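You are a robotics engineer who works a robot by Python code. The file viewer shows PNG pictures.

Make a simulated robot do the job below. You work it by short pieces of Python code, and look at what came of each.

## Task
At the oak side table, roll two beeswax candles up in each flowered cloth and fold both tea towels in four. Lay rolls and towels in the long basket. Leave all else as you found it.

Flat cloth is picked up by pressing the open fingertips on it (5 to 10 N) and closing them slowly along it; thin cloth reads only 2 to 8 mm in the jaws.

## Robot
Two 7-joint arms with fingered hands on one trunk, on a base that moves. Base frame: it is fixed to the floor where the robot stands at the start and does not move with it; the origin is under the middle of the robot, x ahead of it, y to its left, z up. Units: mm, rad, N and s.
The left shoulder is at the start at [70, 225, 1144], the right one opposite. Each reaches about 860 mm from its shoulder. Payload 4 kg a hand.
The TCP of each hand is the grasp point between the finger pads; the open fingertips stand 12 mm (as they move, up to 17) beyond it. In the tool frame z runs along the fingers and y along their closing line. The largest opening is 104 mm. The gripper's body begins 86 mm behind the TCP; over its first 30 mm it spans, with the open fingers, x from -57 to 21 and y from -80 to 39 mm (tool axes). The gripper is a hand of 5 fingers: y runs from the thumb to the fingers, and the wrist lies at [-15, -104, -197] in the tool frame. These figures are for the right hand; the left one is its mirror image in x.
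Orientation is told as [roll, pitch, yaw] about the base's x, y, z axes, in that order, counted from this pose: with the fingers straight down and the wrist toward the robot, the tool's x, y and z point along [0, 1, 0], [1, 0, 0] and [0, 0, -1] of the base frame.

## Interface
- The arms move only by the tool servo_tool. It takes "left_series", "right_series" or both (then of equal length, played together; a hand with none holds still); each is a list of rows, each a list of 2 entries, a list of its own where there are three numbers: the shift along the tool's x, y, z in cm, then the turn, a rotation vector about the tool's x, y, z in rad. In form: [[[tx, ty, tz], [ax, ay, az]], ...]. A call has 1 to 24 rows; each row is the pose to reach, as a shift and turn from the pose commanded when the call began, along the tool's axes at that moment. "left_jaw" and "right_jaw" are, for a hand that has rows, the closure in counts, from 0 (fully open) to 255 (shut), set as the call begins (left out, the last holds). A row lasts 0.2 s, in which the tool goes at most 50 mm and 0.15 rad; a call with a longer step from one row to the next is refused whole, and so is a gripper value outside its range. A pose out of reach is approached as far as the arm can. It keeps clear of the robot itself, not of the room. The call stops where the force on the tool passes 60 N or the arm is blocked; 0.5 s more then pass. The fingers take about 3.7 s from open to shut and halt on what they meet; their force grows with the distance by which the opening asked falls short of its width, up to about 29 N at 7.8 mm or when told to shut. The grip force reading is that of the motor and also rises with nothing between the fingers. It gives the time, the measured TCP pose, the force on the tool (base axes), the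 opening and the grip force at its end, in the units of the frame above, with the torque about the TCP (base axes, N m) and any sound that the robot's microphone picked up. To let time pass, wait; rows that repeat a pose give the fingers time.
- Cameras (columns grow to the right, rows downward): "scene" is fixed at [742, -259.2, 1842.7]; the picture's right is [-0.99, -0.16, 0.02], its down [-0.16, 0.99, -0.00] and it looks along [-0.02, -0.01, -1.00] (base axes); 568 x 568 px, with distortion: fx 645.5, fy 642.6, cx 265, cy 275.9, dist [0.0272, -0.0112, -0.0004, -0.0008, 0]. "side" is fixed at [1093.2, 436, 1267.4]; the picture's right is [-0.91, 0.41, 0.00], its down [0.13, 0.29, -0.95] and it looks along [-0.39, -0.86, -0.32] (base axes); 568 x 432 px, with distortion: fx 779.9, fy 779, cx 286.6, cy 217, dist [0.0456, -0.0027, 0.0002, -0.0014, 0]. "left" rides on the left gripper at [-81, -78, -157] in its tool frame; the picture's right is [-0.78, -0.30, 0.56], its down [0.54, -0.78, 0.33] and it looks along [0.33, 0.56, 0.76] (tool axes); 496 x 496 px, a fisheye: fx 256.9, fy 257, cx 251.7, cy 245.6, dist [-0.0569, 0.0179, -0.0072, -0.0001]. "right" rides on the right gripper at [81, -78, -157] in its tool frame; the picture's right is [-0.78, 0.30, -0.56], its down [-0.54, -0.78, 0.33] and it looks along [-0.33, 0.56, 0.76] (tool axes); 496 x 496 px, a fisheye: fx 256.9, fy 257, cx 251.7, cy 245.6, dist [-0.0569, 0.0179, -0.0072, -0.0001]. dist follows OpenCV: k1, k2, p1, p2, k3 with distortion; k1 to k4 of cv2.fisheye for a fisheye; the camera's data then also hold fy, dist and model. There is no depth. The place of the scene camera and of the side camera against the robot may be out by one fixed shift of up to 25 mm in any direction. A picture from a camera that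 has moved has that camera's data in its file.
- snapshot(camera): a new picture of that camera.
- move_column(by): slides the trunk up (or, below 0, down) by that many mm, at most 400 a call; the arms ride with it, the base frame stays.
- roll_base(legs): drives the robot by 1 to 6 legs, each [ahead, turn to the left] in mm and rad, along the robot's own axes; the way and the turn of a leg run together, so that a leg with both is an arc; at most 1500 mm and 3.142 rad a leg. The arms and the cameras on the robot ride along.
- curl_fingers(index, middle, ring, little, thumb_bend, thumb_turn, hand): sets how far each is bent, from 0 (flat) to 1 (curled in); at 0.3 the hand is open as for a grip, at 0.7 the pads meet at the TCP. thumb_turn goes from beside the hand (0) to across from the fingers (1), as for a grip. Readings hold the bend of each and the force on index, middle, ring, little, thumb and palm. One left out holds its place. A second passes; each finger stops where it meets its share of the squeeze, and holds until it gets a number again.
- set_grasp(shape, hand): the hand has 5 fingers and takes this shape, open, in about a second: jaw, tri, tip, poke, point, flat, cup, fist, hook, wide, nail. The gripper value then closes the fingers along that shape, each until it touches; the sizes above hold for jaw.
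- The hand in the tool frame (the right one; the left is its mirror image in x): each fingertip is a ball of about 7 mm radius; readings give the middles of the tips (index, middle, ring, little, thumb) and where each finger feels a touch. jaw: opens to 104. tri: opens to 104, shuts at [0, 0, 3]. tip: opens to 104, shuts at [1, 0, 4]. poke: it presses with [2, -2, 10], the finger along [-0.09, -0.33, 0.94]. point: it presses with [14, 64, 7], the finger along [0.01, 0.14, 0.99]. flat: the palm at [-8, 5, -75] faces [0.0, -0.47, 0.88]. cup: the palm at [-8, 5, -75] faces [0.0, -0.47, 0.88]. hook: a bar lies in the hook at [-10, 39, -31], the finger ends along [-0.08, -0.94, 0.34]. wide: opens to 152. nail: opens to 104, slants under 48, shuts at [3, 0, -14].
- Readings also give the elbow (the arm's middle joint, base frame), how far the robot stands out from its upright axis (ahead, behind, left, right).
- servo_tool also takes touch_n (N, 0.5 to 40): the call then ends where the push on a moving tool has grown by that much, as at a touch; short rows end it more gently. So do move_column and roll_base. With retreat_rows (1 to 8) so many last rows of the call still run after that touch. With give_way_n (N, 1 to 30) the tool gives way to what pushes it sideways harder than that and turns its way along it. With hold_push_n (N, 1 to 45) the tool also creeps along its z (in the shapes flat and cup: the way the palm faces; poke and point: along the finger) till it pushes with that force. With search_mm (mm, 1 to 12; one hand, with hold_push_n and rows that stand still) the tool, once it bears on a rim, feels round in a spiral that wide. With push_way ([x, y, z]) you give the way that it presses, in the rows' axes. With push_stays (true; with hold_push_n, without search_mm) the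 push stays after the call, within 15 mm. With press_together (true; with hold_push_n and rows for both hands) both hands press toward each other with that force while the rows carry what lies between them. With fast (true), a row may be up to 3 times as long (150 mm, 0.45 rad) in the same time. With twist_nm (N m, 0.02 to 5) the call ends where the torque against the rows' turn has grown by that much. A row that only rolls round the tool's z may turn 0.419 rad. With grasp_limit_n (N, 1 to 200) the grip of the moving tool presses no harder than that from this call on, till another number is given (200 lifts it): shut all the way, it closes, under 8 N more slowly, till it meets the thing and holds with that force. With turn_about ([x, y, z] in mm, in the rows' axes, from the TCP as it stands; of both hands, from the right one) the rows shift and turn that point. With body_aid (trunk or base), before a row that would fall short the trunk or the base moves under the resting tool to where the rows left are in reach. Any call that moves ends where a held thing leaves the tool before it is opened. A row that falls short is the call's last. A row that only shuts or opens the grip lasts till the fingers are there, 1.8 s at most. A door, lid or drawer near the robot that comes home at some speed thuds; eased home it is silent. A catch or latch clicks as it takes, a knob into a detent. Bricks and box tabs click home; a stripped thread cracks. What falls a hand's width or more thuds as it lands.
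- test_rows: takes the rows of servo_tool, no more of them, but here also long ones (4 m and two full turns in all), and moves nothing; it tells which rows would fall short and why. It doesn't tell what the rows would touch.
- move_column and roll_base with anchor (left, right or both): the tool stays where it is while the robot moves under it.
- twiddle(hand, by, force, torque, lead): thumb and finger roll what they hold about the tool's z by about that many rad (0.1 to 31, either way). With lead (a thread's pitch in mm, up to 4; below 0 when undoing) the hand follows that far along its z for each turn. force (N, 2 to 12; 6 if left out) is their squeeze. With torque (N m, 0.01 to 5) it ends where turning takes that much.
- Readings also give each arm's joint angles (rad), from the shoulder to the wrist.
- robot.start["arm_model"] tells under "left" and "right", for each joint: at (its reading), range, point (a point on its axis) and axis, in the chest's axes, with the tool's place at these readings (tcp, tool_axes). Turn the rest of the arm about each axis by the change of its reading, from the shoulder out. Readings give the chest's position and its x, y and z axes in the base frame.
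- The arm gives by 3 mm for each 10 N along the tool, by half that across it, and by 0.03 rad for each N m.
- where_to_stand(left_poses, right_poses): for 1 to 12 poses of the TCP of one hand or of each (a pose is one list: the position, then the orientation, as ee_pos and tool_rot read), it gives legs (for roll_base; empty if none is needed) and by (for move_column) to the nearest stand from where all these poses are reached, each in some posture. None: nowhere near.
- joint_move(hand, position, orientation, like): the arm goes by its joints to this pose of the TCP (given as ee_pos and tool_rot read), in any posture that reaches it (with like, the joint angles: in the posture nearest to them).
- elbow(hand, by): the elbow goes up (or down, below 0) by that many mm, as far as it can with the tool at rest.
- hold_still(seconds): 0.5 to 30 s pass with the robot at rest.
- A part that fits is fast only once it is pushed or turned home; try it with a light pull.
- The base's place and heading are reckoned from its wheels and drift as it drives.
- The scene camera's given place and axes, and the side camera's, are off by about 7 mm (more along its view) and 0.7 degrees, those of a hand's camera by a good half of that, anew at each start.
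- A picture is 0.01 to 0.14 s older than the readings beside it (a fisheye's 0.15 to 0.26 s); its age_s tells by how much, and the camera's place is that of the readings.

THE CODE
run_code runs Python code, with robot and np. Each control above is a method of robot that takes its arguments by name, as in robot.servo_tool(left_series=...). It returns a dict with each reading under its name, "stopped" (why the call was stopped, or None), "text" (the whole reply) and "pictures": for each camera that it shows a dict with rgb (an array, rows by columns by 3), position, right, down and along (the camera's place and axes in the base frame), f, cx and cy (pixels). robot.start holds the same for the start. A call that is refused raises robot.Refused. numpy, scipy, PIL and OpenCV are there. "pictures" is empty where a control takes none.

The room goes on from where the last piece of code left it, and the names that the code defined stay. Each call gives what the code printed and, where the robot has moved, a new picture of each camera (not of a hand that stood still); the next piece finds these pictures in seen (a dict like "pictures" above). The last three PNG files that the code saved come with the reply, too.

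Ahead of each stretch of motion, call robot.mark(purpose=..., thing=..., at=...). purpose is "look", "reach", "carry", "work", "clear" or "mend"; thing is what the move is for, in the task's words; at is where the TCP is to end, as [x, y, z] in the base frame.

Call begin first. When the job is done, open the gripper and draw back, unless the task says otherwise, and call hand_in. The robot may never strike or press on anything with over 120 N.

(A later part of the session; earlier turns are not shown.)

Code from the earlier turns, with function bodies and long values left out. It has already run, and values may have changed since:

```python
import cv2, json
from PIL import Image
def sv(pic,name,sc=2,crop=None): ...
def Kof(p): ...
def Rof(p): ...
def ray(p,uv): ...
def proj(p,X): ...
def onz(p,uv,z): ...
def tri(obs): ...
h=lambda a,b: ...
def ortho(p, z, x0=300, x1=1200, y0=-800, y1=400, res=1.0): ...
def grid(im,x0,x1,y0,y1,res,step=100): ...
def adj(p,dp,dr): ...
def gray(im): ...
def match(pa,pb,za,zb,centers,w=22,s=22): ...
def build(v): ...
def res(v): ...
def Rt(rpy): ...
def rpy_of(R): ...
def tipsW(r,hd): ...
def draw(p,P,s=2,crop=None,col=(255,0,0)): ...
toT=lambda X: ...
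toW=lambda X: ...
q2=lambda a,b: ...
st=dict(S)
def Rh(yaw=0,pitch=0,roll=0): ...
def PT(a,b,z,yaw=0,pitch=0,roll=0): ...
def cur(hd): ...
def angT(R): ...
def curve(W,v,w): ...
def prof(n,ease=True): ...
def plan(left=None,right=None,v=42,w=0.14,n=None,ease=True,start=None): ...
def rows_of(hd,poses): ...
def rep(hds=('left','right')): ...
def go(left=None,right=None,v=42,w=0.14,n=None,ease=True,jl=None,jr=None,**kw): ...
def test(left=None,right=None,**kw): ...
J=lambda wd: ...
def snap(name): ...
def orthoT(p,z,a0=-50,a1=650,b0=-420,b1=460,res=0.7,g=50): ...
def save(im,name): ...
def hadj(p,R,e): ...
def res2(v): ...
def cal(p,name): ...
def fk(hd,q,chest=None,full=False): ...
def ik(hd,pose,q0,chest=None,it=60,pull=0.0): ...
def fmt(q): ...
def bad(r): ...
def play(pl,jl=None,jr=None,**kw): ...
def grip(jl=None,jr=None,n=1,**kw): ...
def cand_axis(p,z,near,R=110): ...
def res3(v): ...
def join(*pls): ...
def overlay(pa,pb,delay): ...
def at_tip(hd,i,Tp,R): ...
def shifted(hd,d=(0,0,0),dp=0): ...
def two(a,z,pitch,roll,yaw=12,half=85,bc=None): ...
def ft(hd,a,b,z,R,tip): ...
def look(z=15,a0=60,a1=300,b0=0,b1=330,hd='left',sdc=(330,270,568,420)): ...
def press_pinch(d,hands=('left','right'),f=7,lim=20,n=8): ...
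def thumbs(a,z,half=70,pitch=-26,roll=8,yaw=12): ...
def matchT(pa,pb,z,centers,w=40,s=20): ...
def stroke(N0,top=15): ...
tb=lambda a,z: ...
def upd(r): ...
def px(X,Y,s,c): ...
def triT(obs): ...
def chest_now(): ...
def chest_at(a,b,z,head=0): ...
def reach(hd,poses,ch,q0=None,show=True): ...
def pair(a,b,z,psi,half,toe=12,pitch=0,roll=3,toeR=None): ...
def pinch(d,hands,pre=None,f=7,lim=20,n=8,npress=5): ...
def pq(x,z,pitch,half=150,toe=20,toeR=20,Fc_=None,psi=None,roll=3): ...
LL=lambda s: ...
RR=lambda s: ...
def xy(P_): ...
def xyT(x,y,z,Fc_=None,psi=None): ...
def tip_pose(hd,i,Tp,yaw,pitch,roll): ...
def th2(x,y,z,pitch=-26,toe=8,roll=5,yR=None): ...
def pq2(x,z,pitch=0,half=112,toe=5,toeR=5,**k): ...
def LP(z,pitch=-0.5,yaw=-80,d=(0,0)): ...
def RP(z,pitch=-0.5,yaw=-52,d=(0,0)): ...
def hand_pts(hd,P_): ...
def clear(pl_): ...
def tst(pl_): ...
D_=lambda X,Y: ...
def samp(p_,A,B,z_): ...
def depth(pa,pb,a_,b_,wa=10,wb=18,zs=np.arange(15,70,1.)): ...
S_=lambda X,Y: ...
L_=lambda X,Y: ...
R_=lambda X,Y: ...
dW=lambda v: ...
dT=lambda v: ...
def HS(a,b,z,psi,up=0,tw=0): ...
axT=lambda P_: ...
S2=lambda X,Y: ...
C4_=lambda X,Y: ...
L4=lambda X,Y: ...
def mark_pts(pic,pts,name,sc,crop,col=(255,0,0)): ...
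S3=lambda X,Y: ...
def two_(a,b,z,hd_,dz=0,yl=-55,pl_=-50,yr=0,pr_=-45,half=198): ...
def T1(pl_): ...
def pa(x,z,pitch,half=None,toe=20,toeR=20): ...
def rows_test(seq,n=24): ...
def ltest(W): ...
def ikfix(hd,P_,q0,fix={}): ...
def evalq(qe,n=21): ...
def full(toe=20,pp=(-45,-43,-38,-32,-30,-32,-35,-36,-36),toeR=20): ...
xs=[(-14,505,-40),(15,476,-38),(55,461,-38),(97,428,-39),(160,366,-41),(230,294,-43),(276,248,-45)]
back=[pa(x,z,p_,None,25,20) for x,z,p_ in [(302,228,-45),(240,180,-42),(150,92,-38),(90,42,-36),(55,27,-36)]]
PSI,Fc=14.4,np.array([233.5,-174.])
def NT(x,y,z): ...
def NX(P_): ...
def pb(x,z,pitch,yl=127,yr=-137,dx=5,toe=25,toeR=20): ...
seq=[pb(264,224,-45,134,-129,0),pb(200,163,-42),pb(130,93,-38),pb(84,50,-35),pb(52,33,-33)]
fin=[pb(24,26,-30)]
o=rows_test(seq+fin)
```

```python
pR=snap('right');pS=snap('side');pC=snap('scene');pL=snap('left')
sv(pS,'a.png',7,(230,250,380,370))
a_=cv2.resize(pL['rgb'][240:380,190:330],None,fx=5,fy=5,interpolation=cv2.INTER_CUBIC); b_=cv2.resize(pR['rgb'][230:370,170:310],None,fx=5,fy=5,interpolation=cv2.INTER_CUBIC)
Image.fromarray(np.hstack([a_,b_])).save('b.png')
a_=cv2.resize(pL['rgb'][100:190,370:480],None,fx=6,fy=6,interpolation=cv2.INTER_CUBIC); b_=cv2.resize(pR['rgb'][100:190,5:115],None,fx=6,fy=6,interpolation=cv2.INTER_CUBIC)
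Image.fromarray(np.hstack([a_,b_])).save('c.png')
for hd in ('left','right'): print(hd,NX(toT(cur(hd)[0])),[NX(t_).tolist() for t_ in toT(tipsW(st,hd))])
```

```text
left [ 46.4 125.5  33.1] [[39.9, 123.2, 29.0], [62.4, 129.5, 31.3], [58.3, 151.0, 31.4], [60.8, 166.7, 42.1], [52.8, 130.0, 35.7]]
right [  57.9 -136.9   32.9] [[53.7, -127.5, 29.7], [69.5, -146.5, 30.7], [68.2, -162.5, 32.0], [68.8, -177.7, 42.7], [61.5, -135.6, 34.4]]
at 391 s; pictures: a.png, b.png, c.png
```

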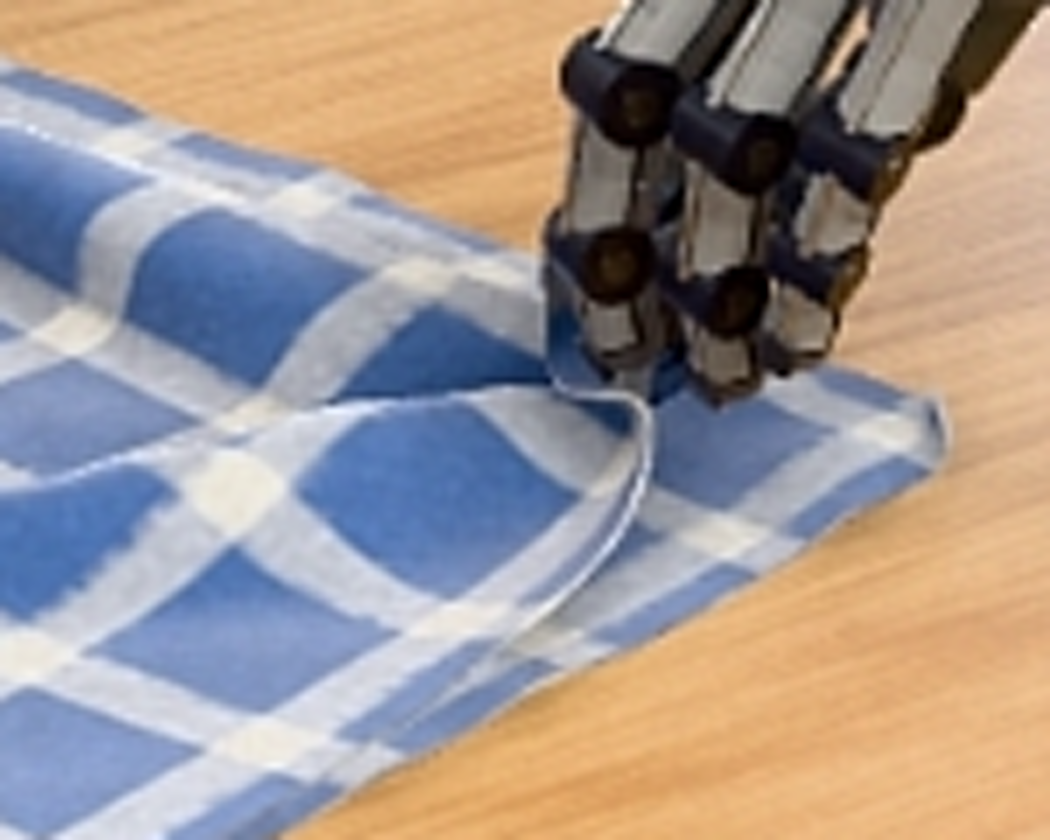

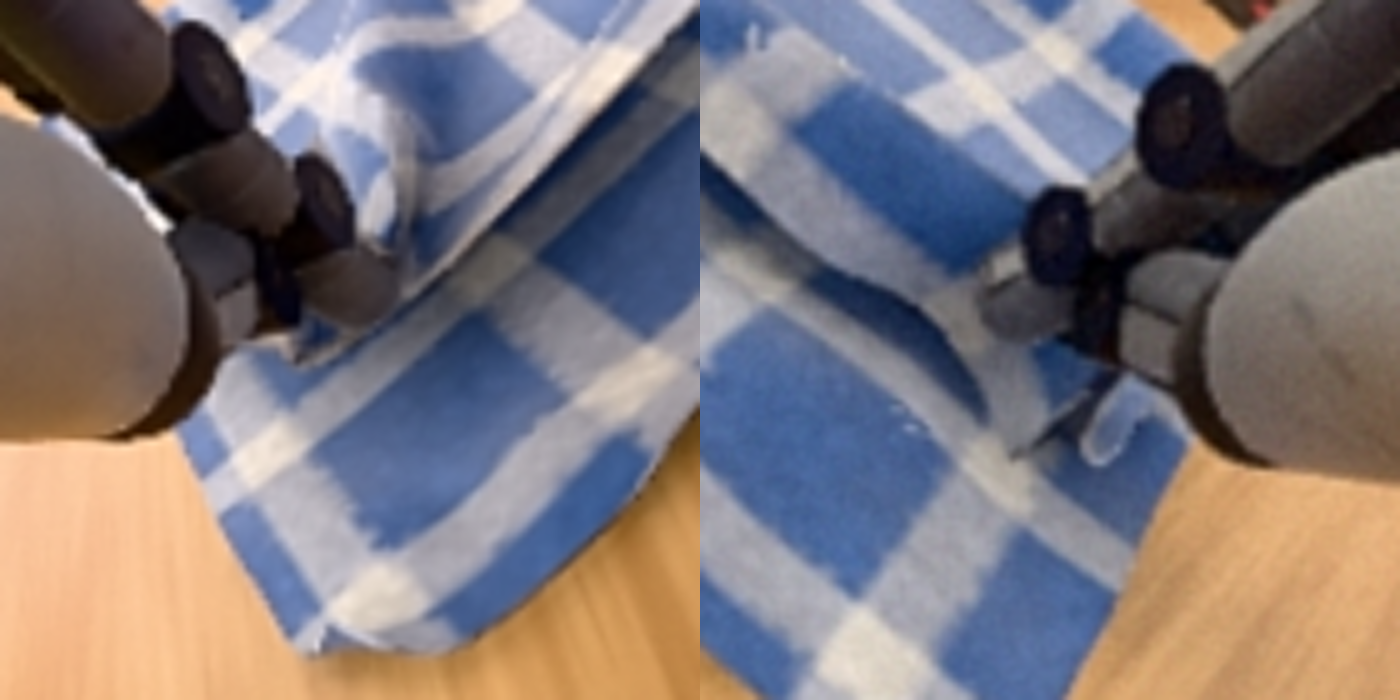

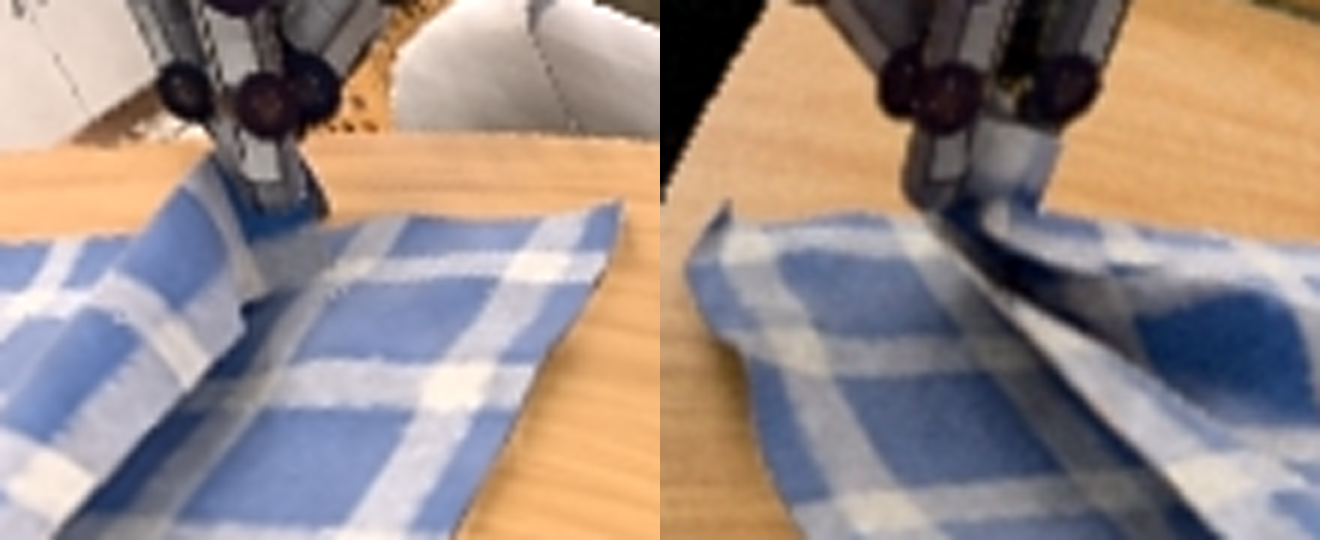

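```python
seq=[(PT(*NT(33,117,33),-16,-38,-3),PT(*NT(40,-147,32),PSI+20,-20,3)),(PT(*NT(25,113,28),-22,-42,-3),PT(*NT(31,-152,21),PSI+20,-9,3))]
pl=plan(LL(seq),RR(seq),n=6); t_=T1(pl); print(t_)
if t_.startswith('every row'):
    robot.mark(purpose='work',thing='fold the blue tea towel in half: edge on edge',at=seq[-1][1][0].tolist())
    r=play(pl); rep()
    save(orthoT(snap('scene'),4,150,560,-380,120,.5,50),'a.png')
    pR=snap('right');pL=snap('left')
    a_=cv2.resize(pL['rgb'][120:400,190:470],None,fx=2.5,fy=2.5,interpolation=cv2.INTER_CUBIC); b_=cv2.resize(pR['rgb'][90:370,20:300],None,fx=2.5,fy=2.5,interpolation=cv2.INTER_CUBIC)
    Image.fromarray(np.hstack([a_,b_])).save('b.png')
```

```text
every row is in reach
t 393.4 stopped: None
  left T [229.63 -58.4   28.1 ] ypr [-21.88 -42.11  -3.38] F [-0.34 -0.25  0.4 ] w 0.0 g 19.8 ff [0.0, 0.0, 0.0, 0.0, 0.1, 0.0] elbow [103.67 330.62 210.4 ]
  right T [ 301.65 -313.71   20.4 ] ypr [34.62 -8.82  2.58] F [-0.79  0.73  0.2 ] w 0.0 g 19.9 ff [0.0, 0.0, 0.0, 0.0, 0.0, 0.0] elbow [ -67.97 -500.7   313.4 ]
at 393 s; pictures: scene, right, left, side, a.png, b.png
```

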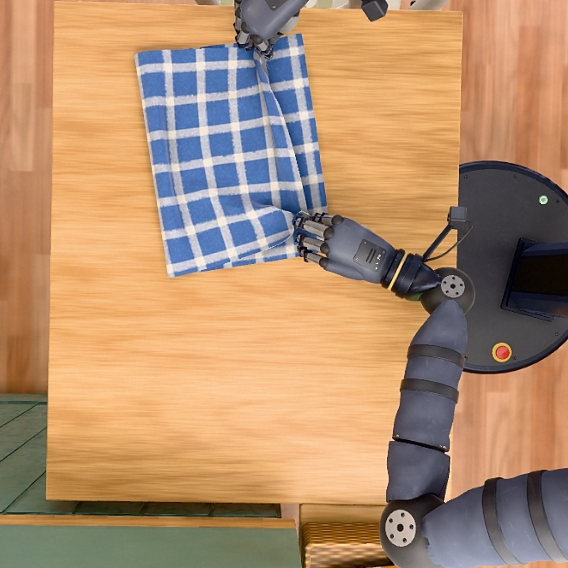

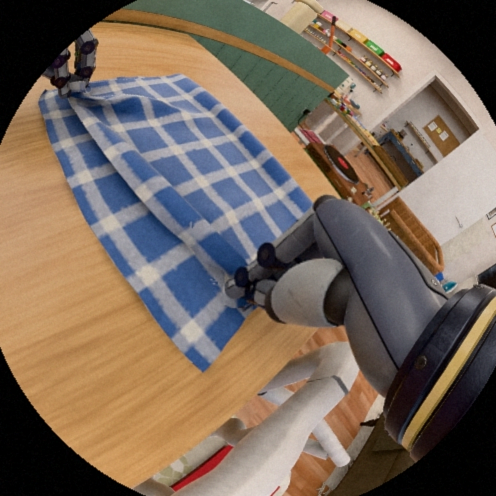

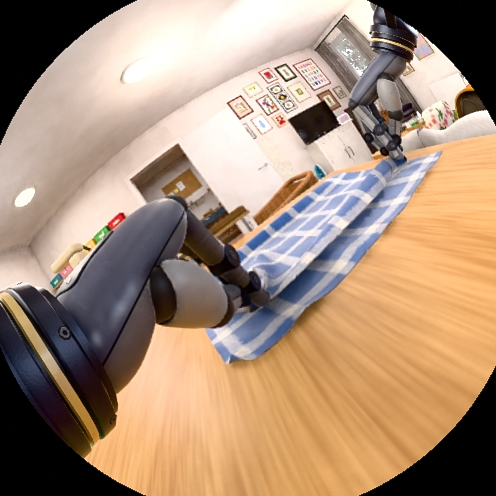

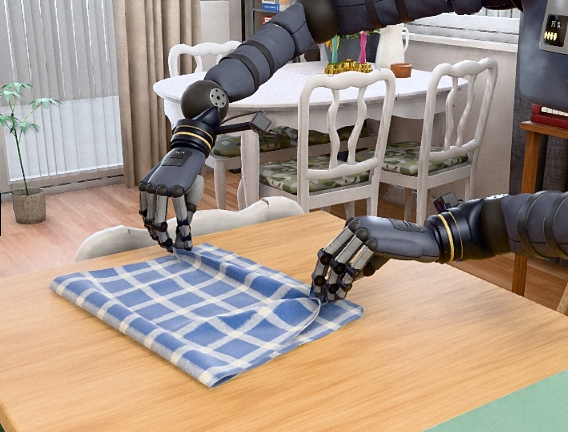

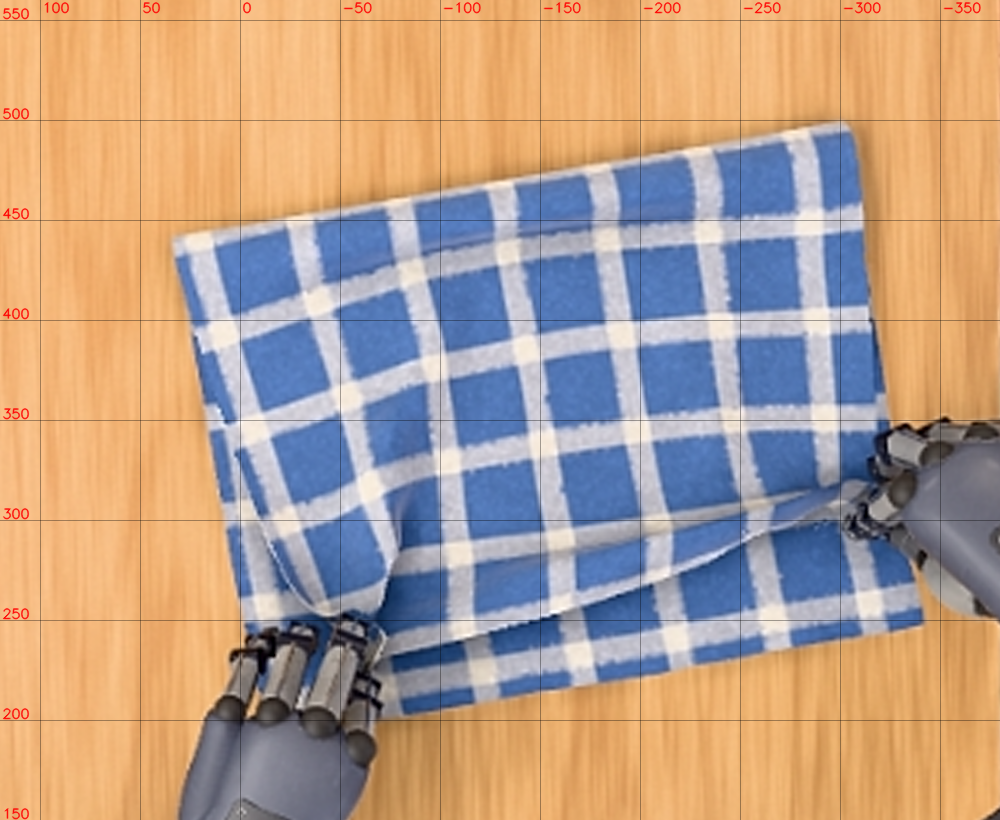

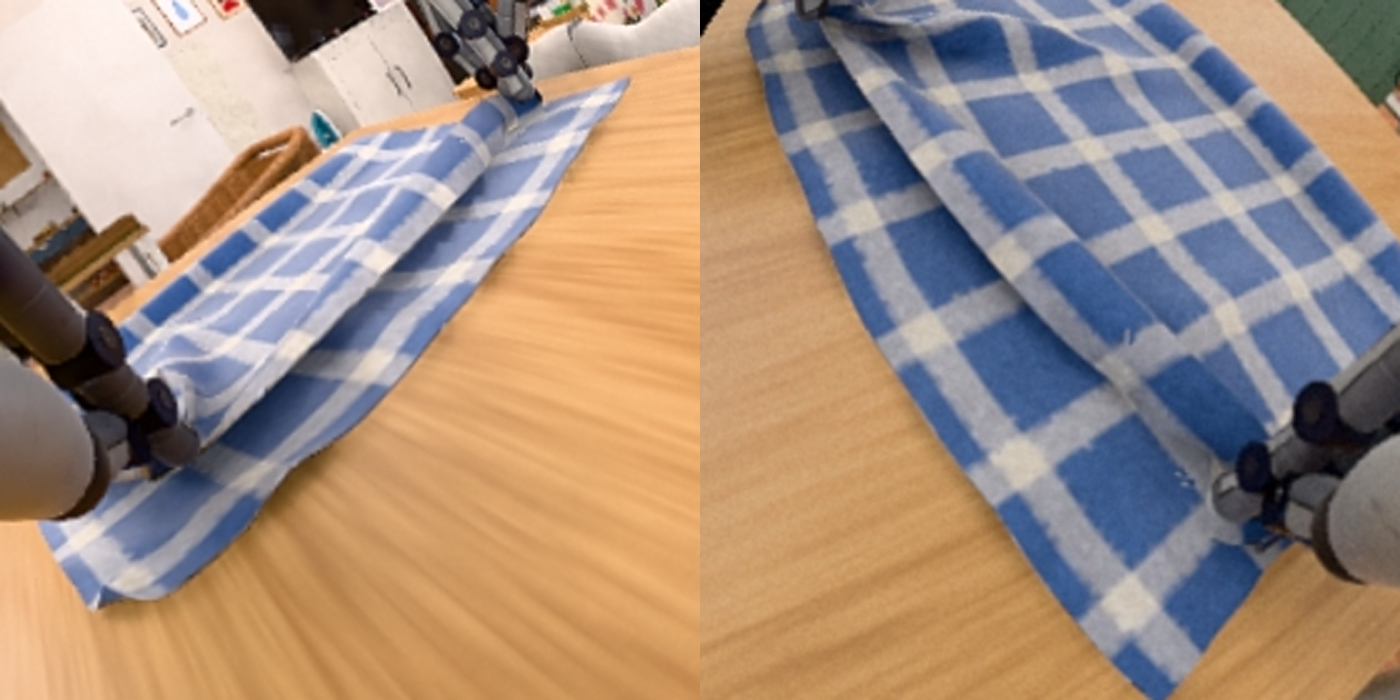

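```python
pR=snap('right');pS=snap('side');pC=snap('scene');pL=snap('left')
sv(pR,'a.png',10,(180,240,290,350)); sv(pL,'b.png',12,(360,120,450,190)); sv(pS,'c.png',8,(140,215,280,300))
PSI,Fc=9.8,np.array([219.6,-177.4])
for hd in ('left','right'): print(hd,NX(toT(cur(hd)[0])),[NX(t_).tolist() for t_ in toT(tipsW(st,hd))])
```

```text
left [ 30.1 115.6  28.1] [[23.7, 113.8, 23.6], [46.6, 117.4, 28.3], [45.3, 139.2, 26.3], [48.4, 155.3, 36.2], [36.7, 119.4, 31.3]]
right [  57.7 -148.3   20.4] [[51.6, -139.8, 17.6], [68.6, -157.6, 15.4], [69.7, -173.1, 19.5], [76.0, -186.0, 31.4], [62.0, -146.2, 19.7]]
at 393 s; pictures: a.png, b.png, c.png
```

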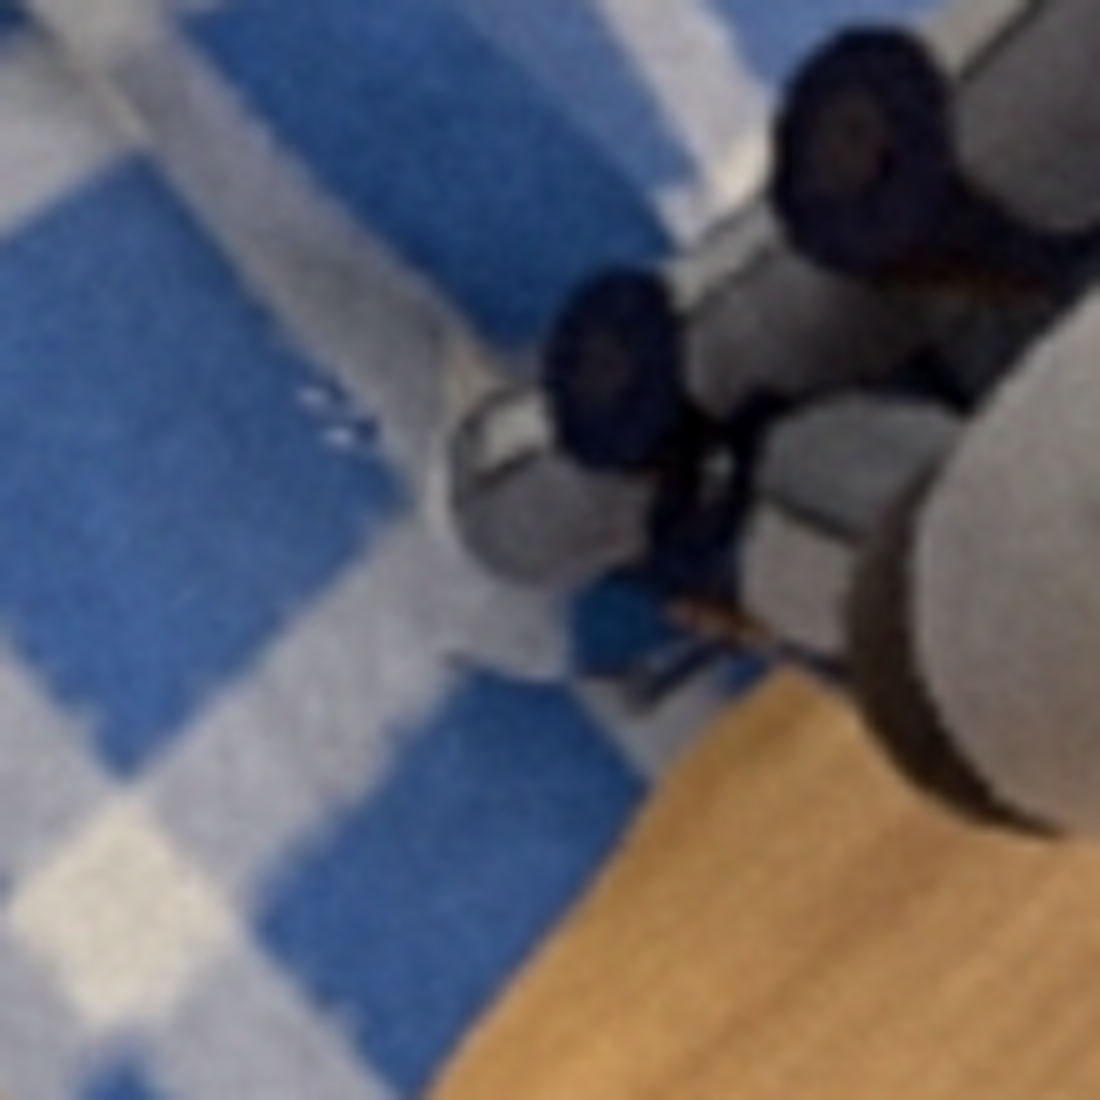

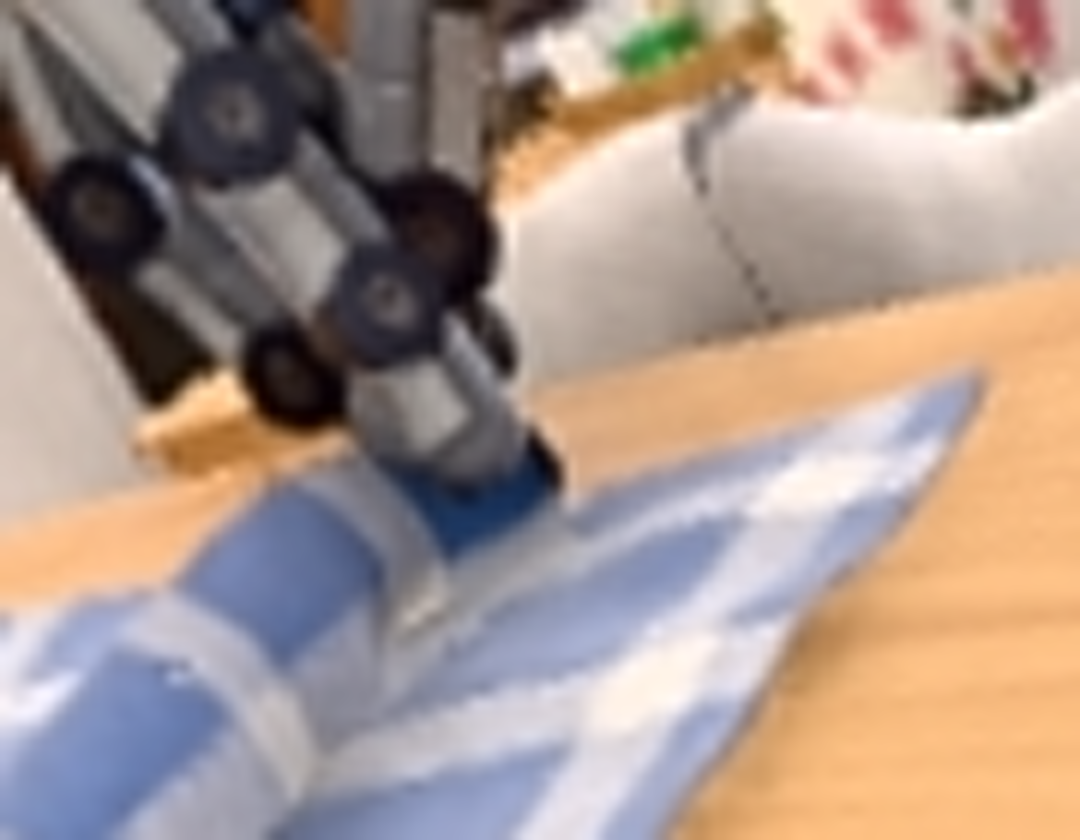

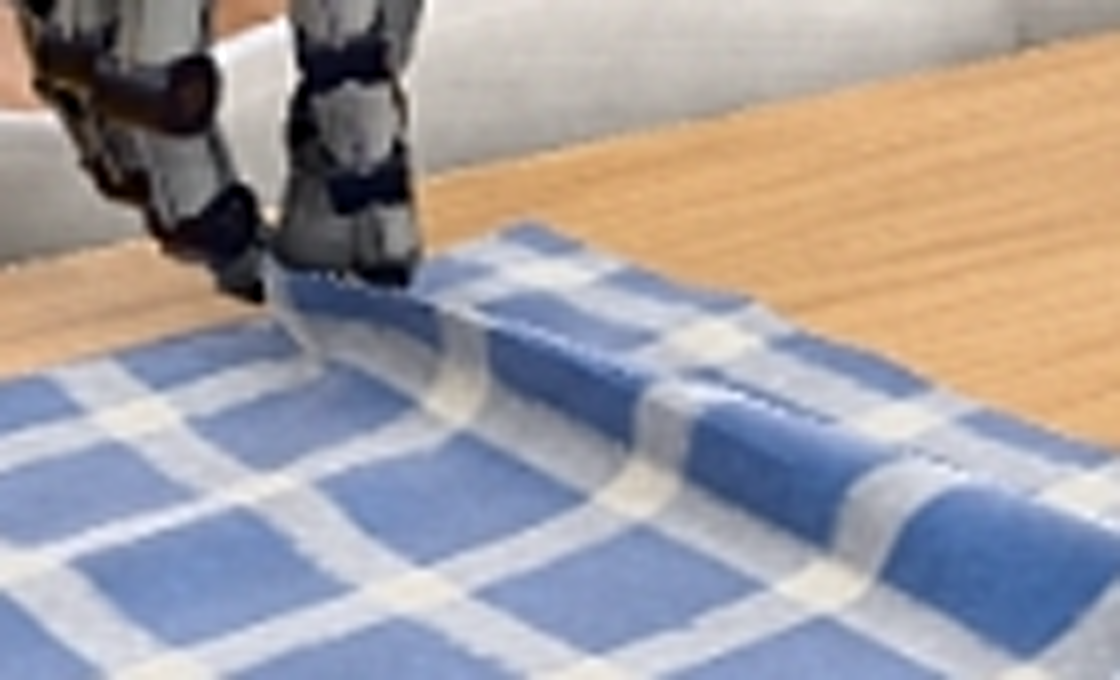

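```python
robot.mark(purpose='clear',thing='blue tea towel, folded once',at=toW(NT(10,-150,110)).tolist())
L1=[PT(*NT(26,118,31),-22,-42,-3)]; R1=[PT(*NT(49,-151,25),PSI+24,-9,3)]
pl=plan(L1,R1,n=4,ease=False)
r=play(pl,jl=J(24),jr=J(24))
seq=[(PT(*NT(12,128,52),-22,-40,-3),PT(*NT(36,-152,55),PSI+20,-9,3)),(PT(*NT(10,150,140),-32,-22,-3),PT(*NT(-5,-150,135),PSI,-6,3))]
pl=plan(LL(seq),RR(seq),n=7); r=play(pl); rep()
save(orthoT(snap('scene'),4,150,560,-380,120,.5,50),'a.png'); sv(snap('side'),'b.png',3,(30,200,400,410))
```

```text
t 396.6 stopped: None
  left T [203.   -28.01 140.3 ] ypr [-31.67 -22.29  -3.09] F [-1.69 -1.05 -1.5 ] w 24.0 g 0.1 ff [0.1, 0.0, 0.1, 0.0, 0.0, 0.0] elbow [121.16 388.58 319.4 ]
  right T [ 240.53 -326.09  135.7 ] ypr [ 9.58 -6.07  3.32] F [ 0.41  0.64 -0.7 ] w 23.2 g 0.1 ff [0.1, 0.1, 0.0, 0.0, 0.1, 0.0] elbow [-127.23 -541.85  396.4 ]
at 397 s; pictures: scene, right, left, side, a.png, b.png
```

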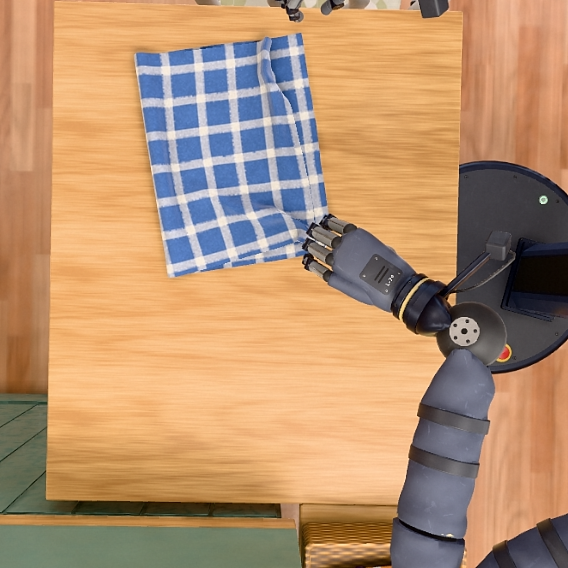

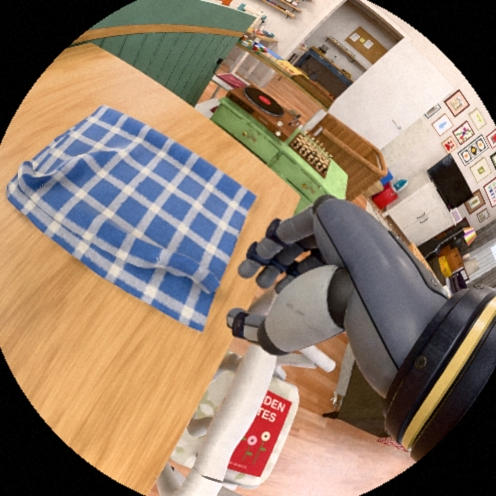

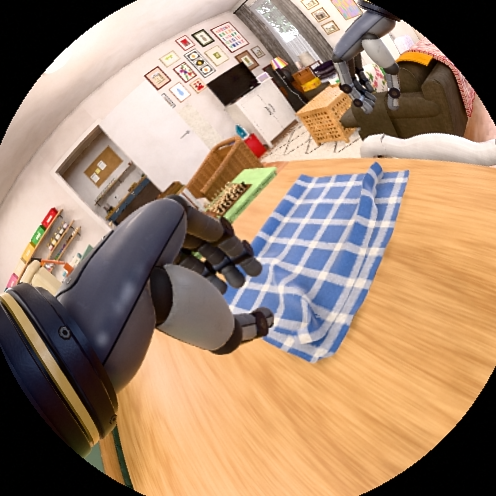

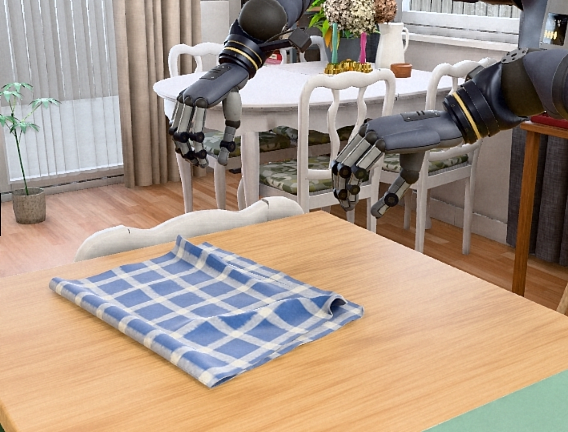

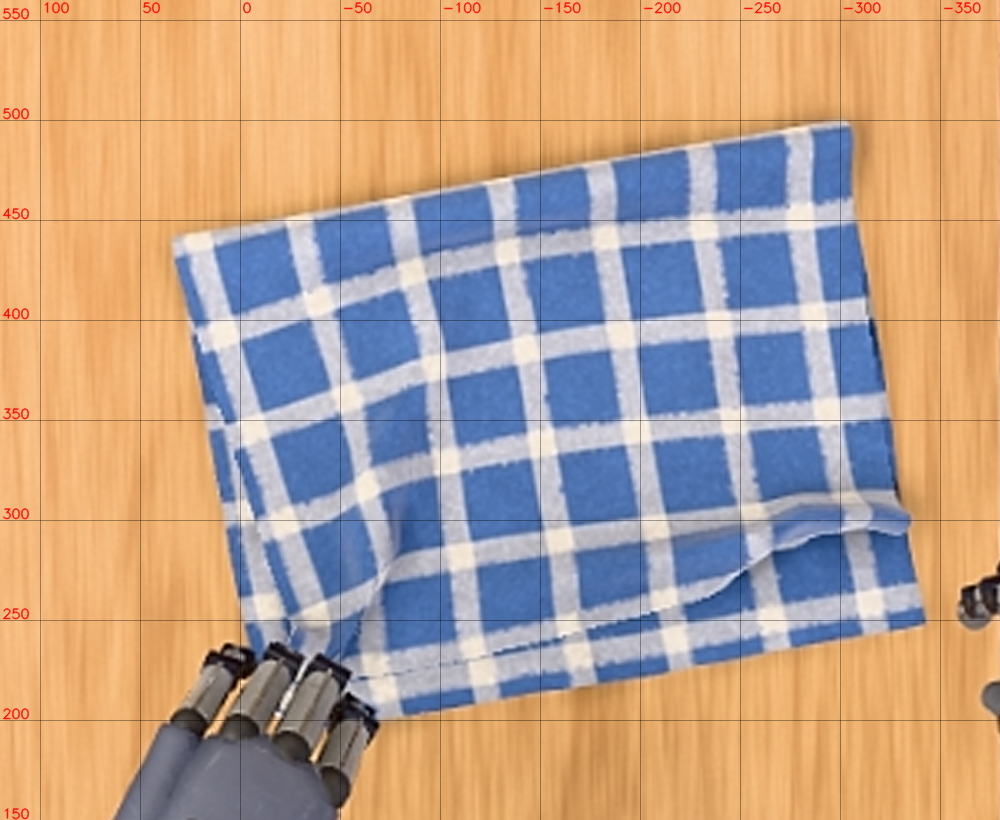

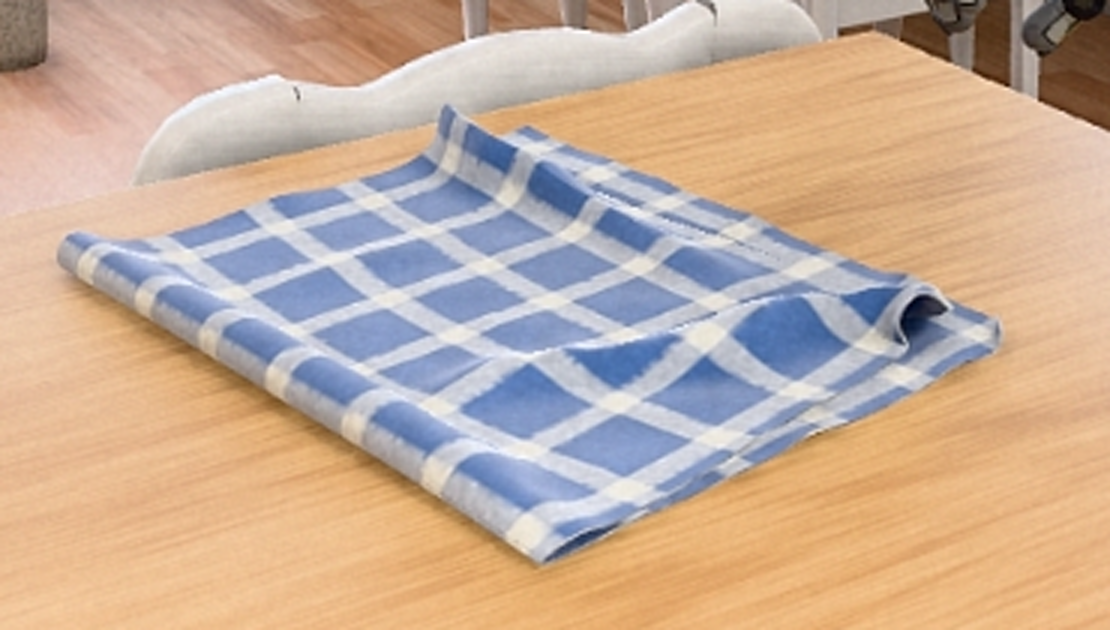

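```python
pR=snap('right');pS=snap('side');pC=snap('scene');pL=snap('left')
a_=cv2.resize(pL['rgb'][260:380,240:380],None,fx=5,fy=5,interpolation=cv2.INTER_CUBIC); b_=cv2.resize(pR['rgb'][120:240,0:140],None,fx=5,fy=5,interpolation=cv2.INTER_CUBIC)
Image.fromarray(np.hstack([a_,b_])).save('a.png')
a_=cv2.resize(pL['rgb'][150:250,330:430],None,fx=7,fy=7,interpolation=cv2.INTER_CUBIC); b_=cv2.resize(pR['rgb'][235:335,135:235],None,fx=7,fy=7,interpolation=cv2.INTER_CUBIC)
Image.fromarray(np.hstack([a_,b_])).save('b.png')
sv(pS,'c.png',10,(270,270,380,350))
```

```text
at 397 s; pictures: a.png, b.png, c.png
```

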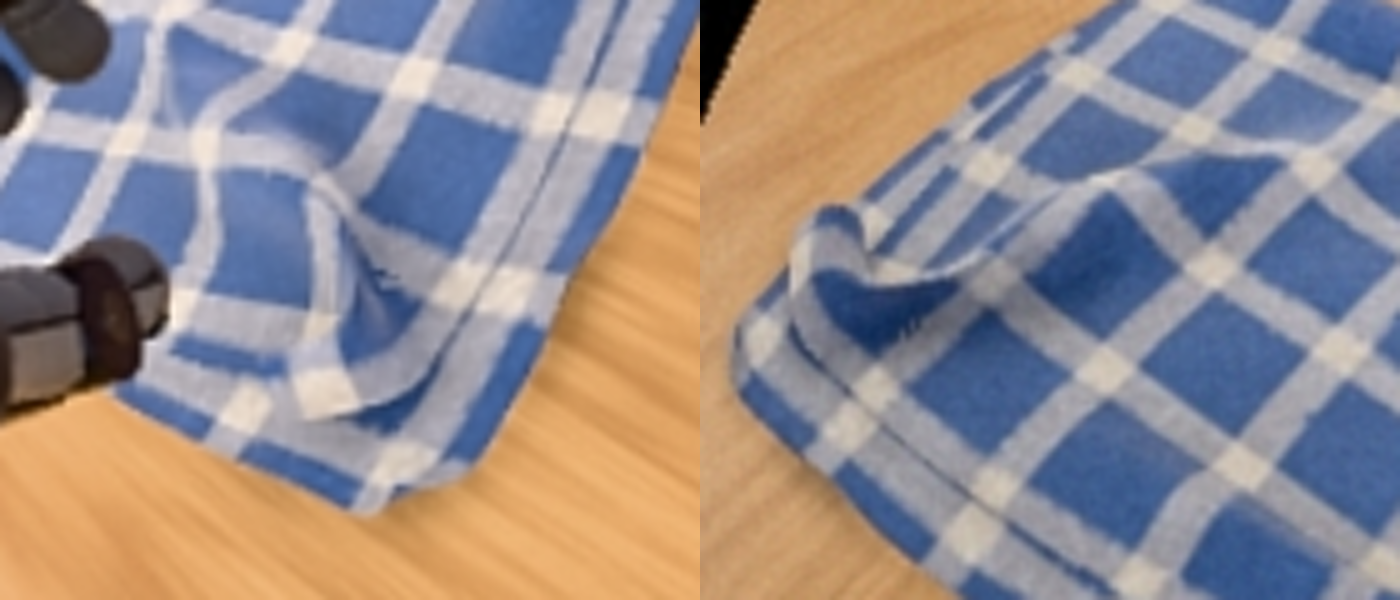

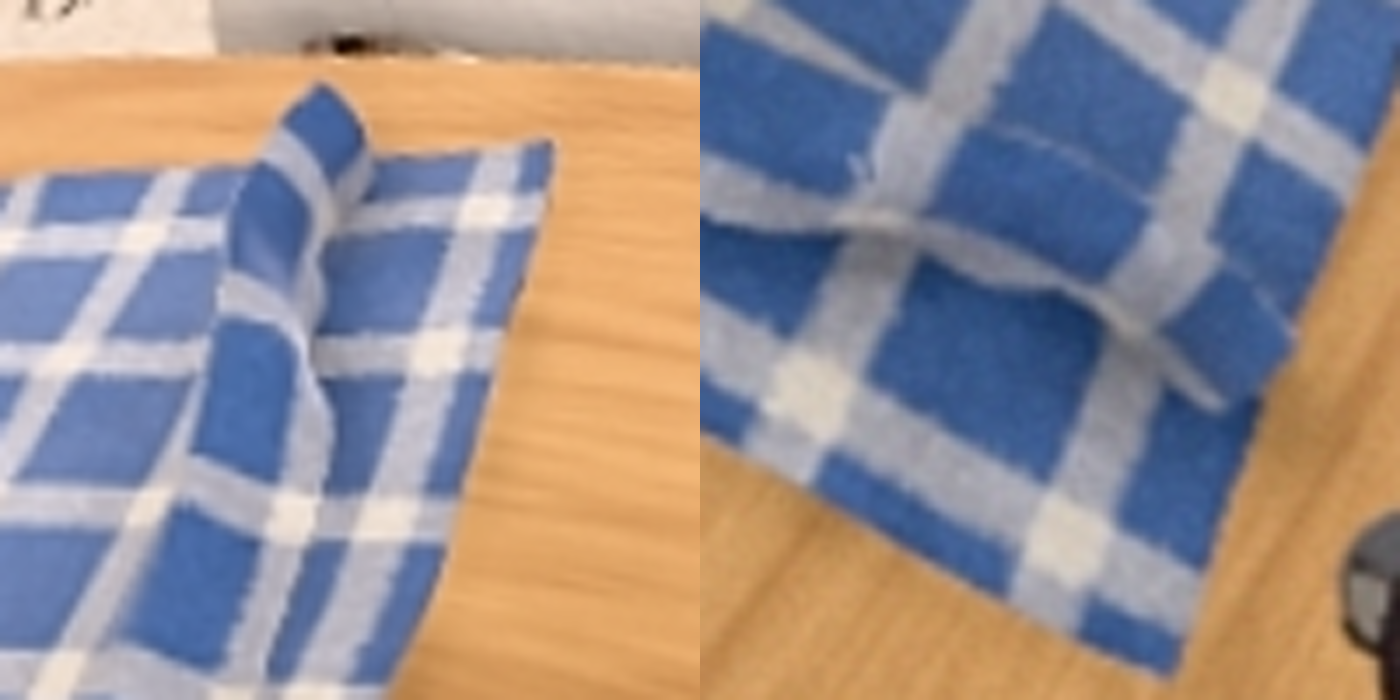

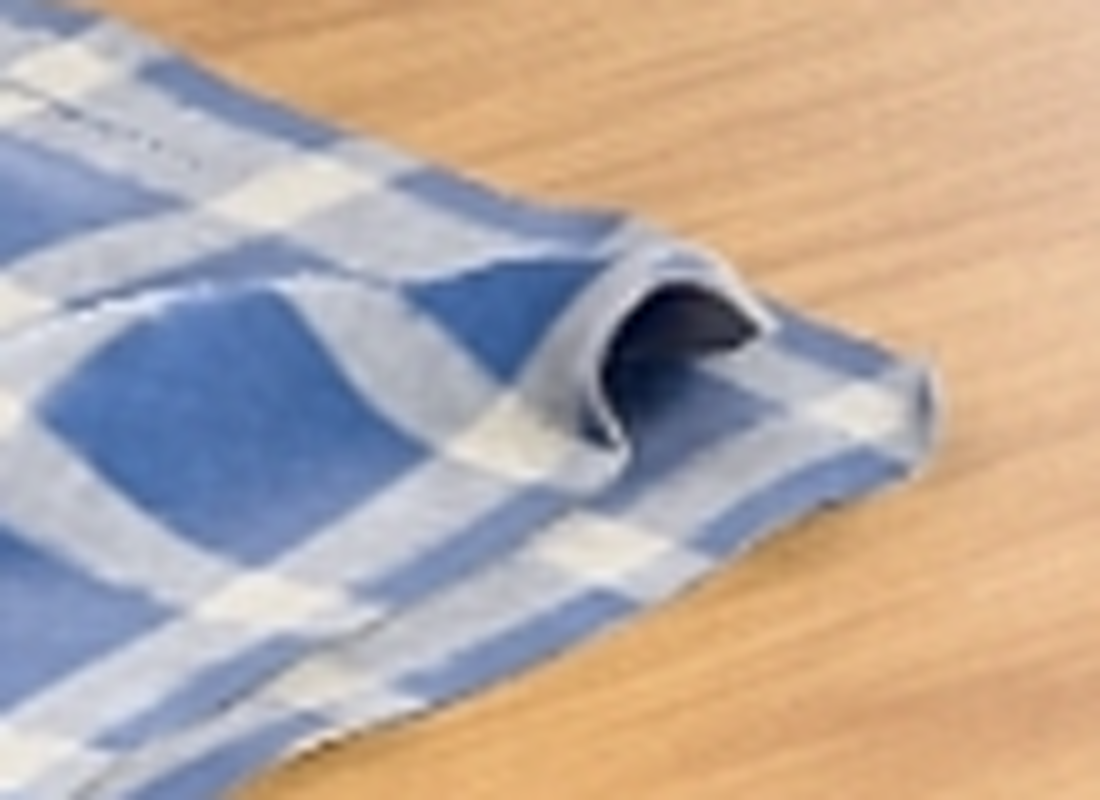

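```python
Sx=lambda X,Y:px(X,Y,10,(270,270)); Lx=lambda X,Y:px(X,Y,5,(240,260)); Rx=lambda X,Y:px(X-700,Y,5,(0,120))
def tn(l,obs):
    X,e=triT(obs); print(l,NX(X),e)
tn('447xs1',[(pS,Sx(505,435)),(pL,Lx(190,310))])
tn('398xs1',[(pS,Sx(262,605)),(pL,Lx(30,255))])
tn('tip',[(pS,Sx(625,455)),(pL,Lx(300,405))])
tn('447xs2',[(pL,Lx(322,185)),(pR,Rx(985,275))])
tn('398xs2',[(pL,Lx(203,150)),(pR,Rx(1110,180))])
tn('bordxs2',[(pL,Lx(460,285)),(pR,Rx(875,385))])
tn('crossing',[(pL,Lx(325,395)),(pR,Rx(805,265))])
L7=lambda X,Y:px(X,Y,7,(330,150)); R7=lambda X,Y:px(X-700,Y,7,(135,235))
tn('Rtip',[(pL,L7(372,160)),(pR,R7(1225,408))])
tn('Rtop',[(pL,L7(322,85)),(pR,R7(1295,345))])
tn('D',[(pL,L7(553,142)),(pR,R7(1175,678))])
tn('C4',[(pL,Lx(365,515)),(pS,Sx(915,475))])
```

```text
447xs1 [ 76.8 145.   21.3] [4.9, 4.9]
398xs1 [130.4 154.8  25. ] [9.6, 9.6]
tip [ 49.2 146.6   5.7] [2.3, 2.3]
447xs2 [66.4 97.5 18.5] [1.2, 1.2]
398xs2 [118.7  95.9  12. ] [0.1, 0.1]
bordxs2 [ 26.1 106.5   4.6] [0.7, 0.7]
crossing [ 33.  146.   19.7] [0.4, 0.4]
Rtip [  47.7 -161.     6.8] [0.0, 0.0]
Rtop [  53.2 -162.    29.8] [0.3, 0.3]
D [  -1.  -170.7    2.6] [0.6, 0.6]
C4 [ 18.7 164.2   0.1] [0.8, 0.8]
at 397 s; pictures: none, as the robot has not moved
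```

```python
def sm(yl,yr,z,xl=36,xr=42,toe=35): return PT(*NT(xl,yl,z),PSI-toe,0,-3),PT(*NT(xr,yr,z),PSI+toe,0,3)
A_=[sm(75,-62,62,28,32),sm(68,-55,26),sm(76,-63,18)]
B_=[sm(130,-125,18,35,40),sm(182,-182,18,32,36),sm(196,-196,34,32,36),sm(196,-190,85,40,30)]
pA=plan(LL(A_),RR(A_),n=9); stt={k:v[-1] for k,v in pA.items()}
pB=plan(LL(B_),RR(B_),n=13,start=stt)
pl=join(pA,pB); print(len(pl['left']),clear(pl)); t_=T1(pl); print(t_[:300])
print([np.round(toT(P_[0]))[2] for P_ in pl['left']])
if t_.startswith('every row') and min(clear(pl))>25:
    robot.mark(purpose='work',thing='smooth the edge of the blue tea towel',at=B_[1][1][0].tolist())
    r=play(pl,jl=J(14),jr=J(14)); rep()
    save(orthoT(snap('scene'),4,150,560,-380,120,.5,50),'a.png'); sv(snap('side'),'b.png',3,(30,200,400,410))
```

```text
22 [200, 173, 146, 118, 89, 66, 48, 42, 58, 74, 105, 137, 169, 201, 233, 265, 295, 311, 311, 309, 306, 305]
every row is in reach
[np.float64(137.0), np.float64(130.0), np.float64(120.0), np.float64(107.0), np.float64(89.0), np.float64(67.0), np.float64(44.0), np.float64(24.0), np.float64(18.0), np.float64(18.0), np.float64(18.0), np.float64(18.0), np.float64(18.0), np.float64(18.0), np.float64(18.0), np.float64(18.0), np.float64(23.0), np.float64(36.0), np.float64(52.0), np.float64(67.0), np.float64(79.0), np.float64(85.0)]
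t 401.5 stopped: None
  left T [226.   23.3  84.5] ypr [-25.31   0.11  -2.81] F [-0.26 -0.36 -1.2 ] w 13.3 g 0.0 ff [0.0, 0.0, 0.1, 0.1, 0.0, 0.1] elbow [121.02 394.68 337.4 ]
  right T [ 280.27 -359.3    84.7 ] ypr [44.7   0.4   2.98] F [ 0.37  1.05 -1.5 ] w 13.2 g 0.0 ff [0.0, 0.0, 0.0, 0.0, 0.1, 0.0] elbow [ -71.53 -510.26  354.4 ]
at 401 s; pictures: scene, right, left, side, a.png, b.png
```

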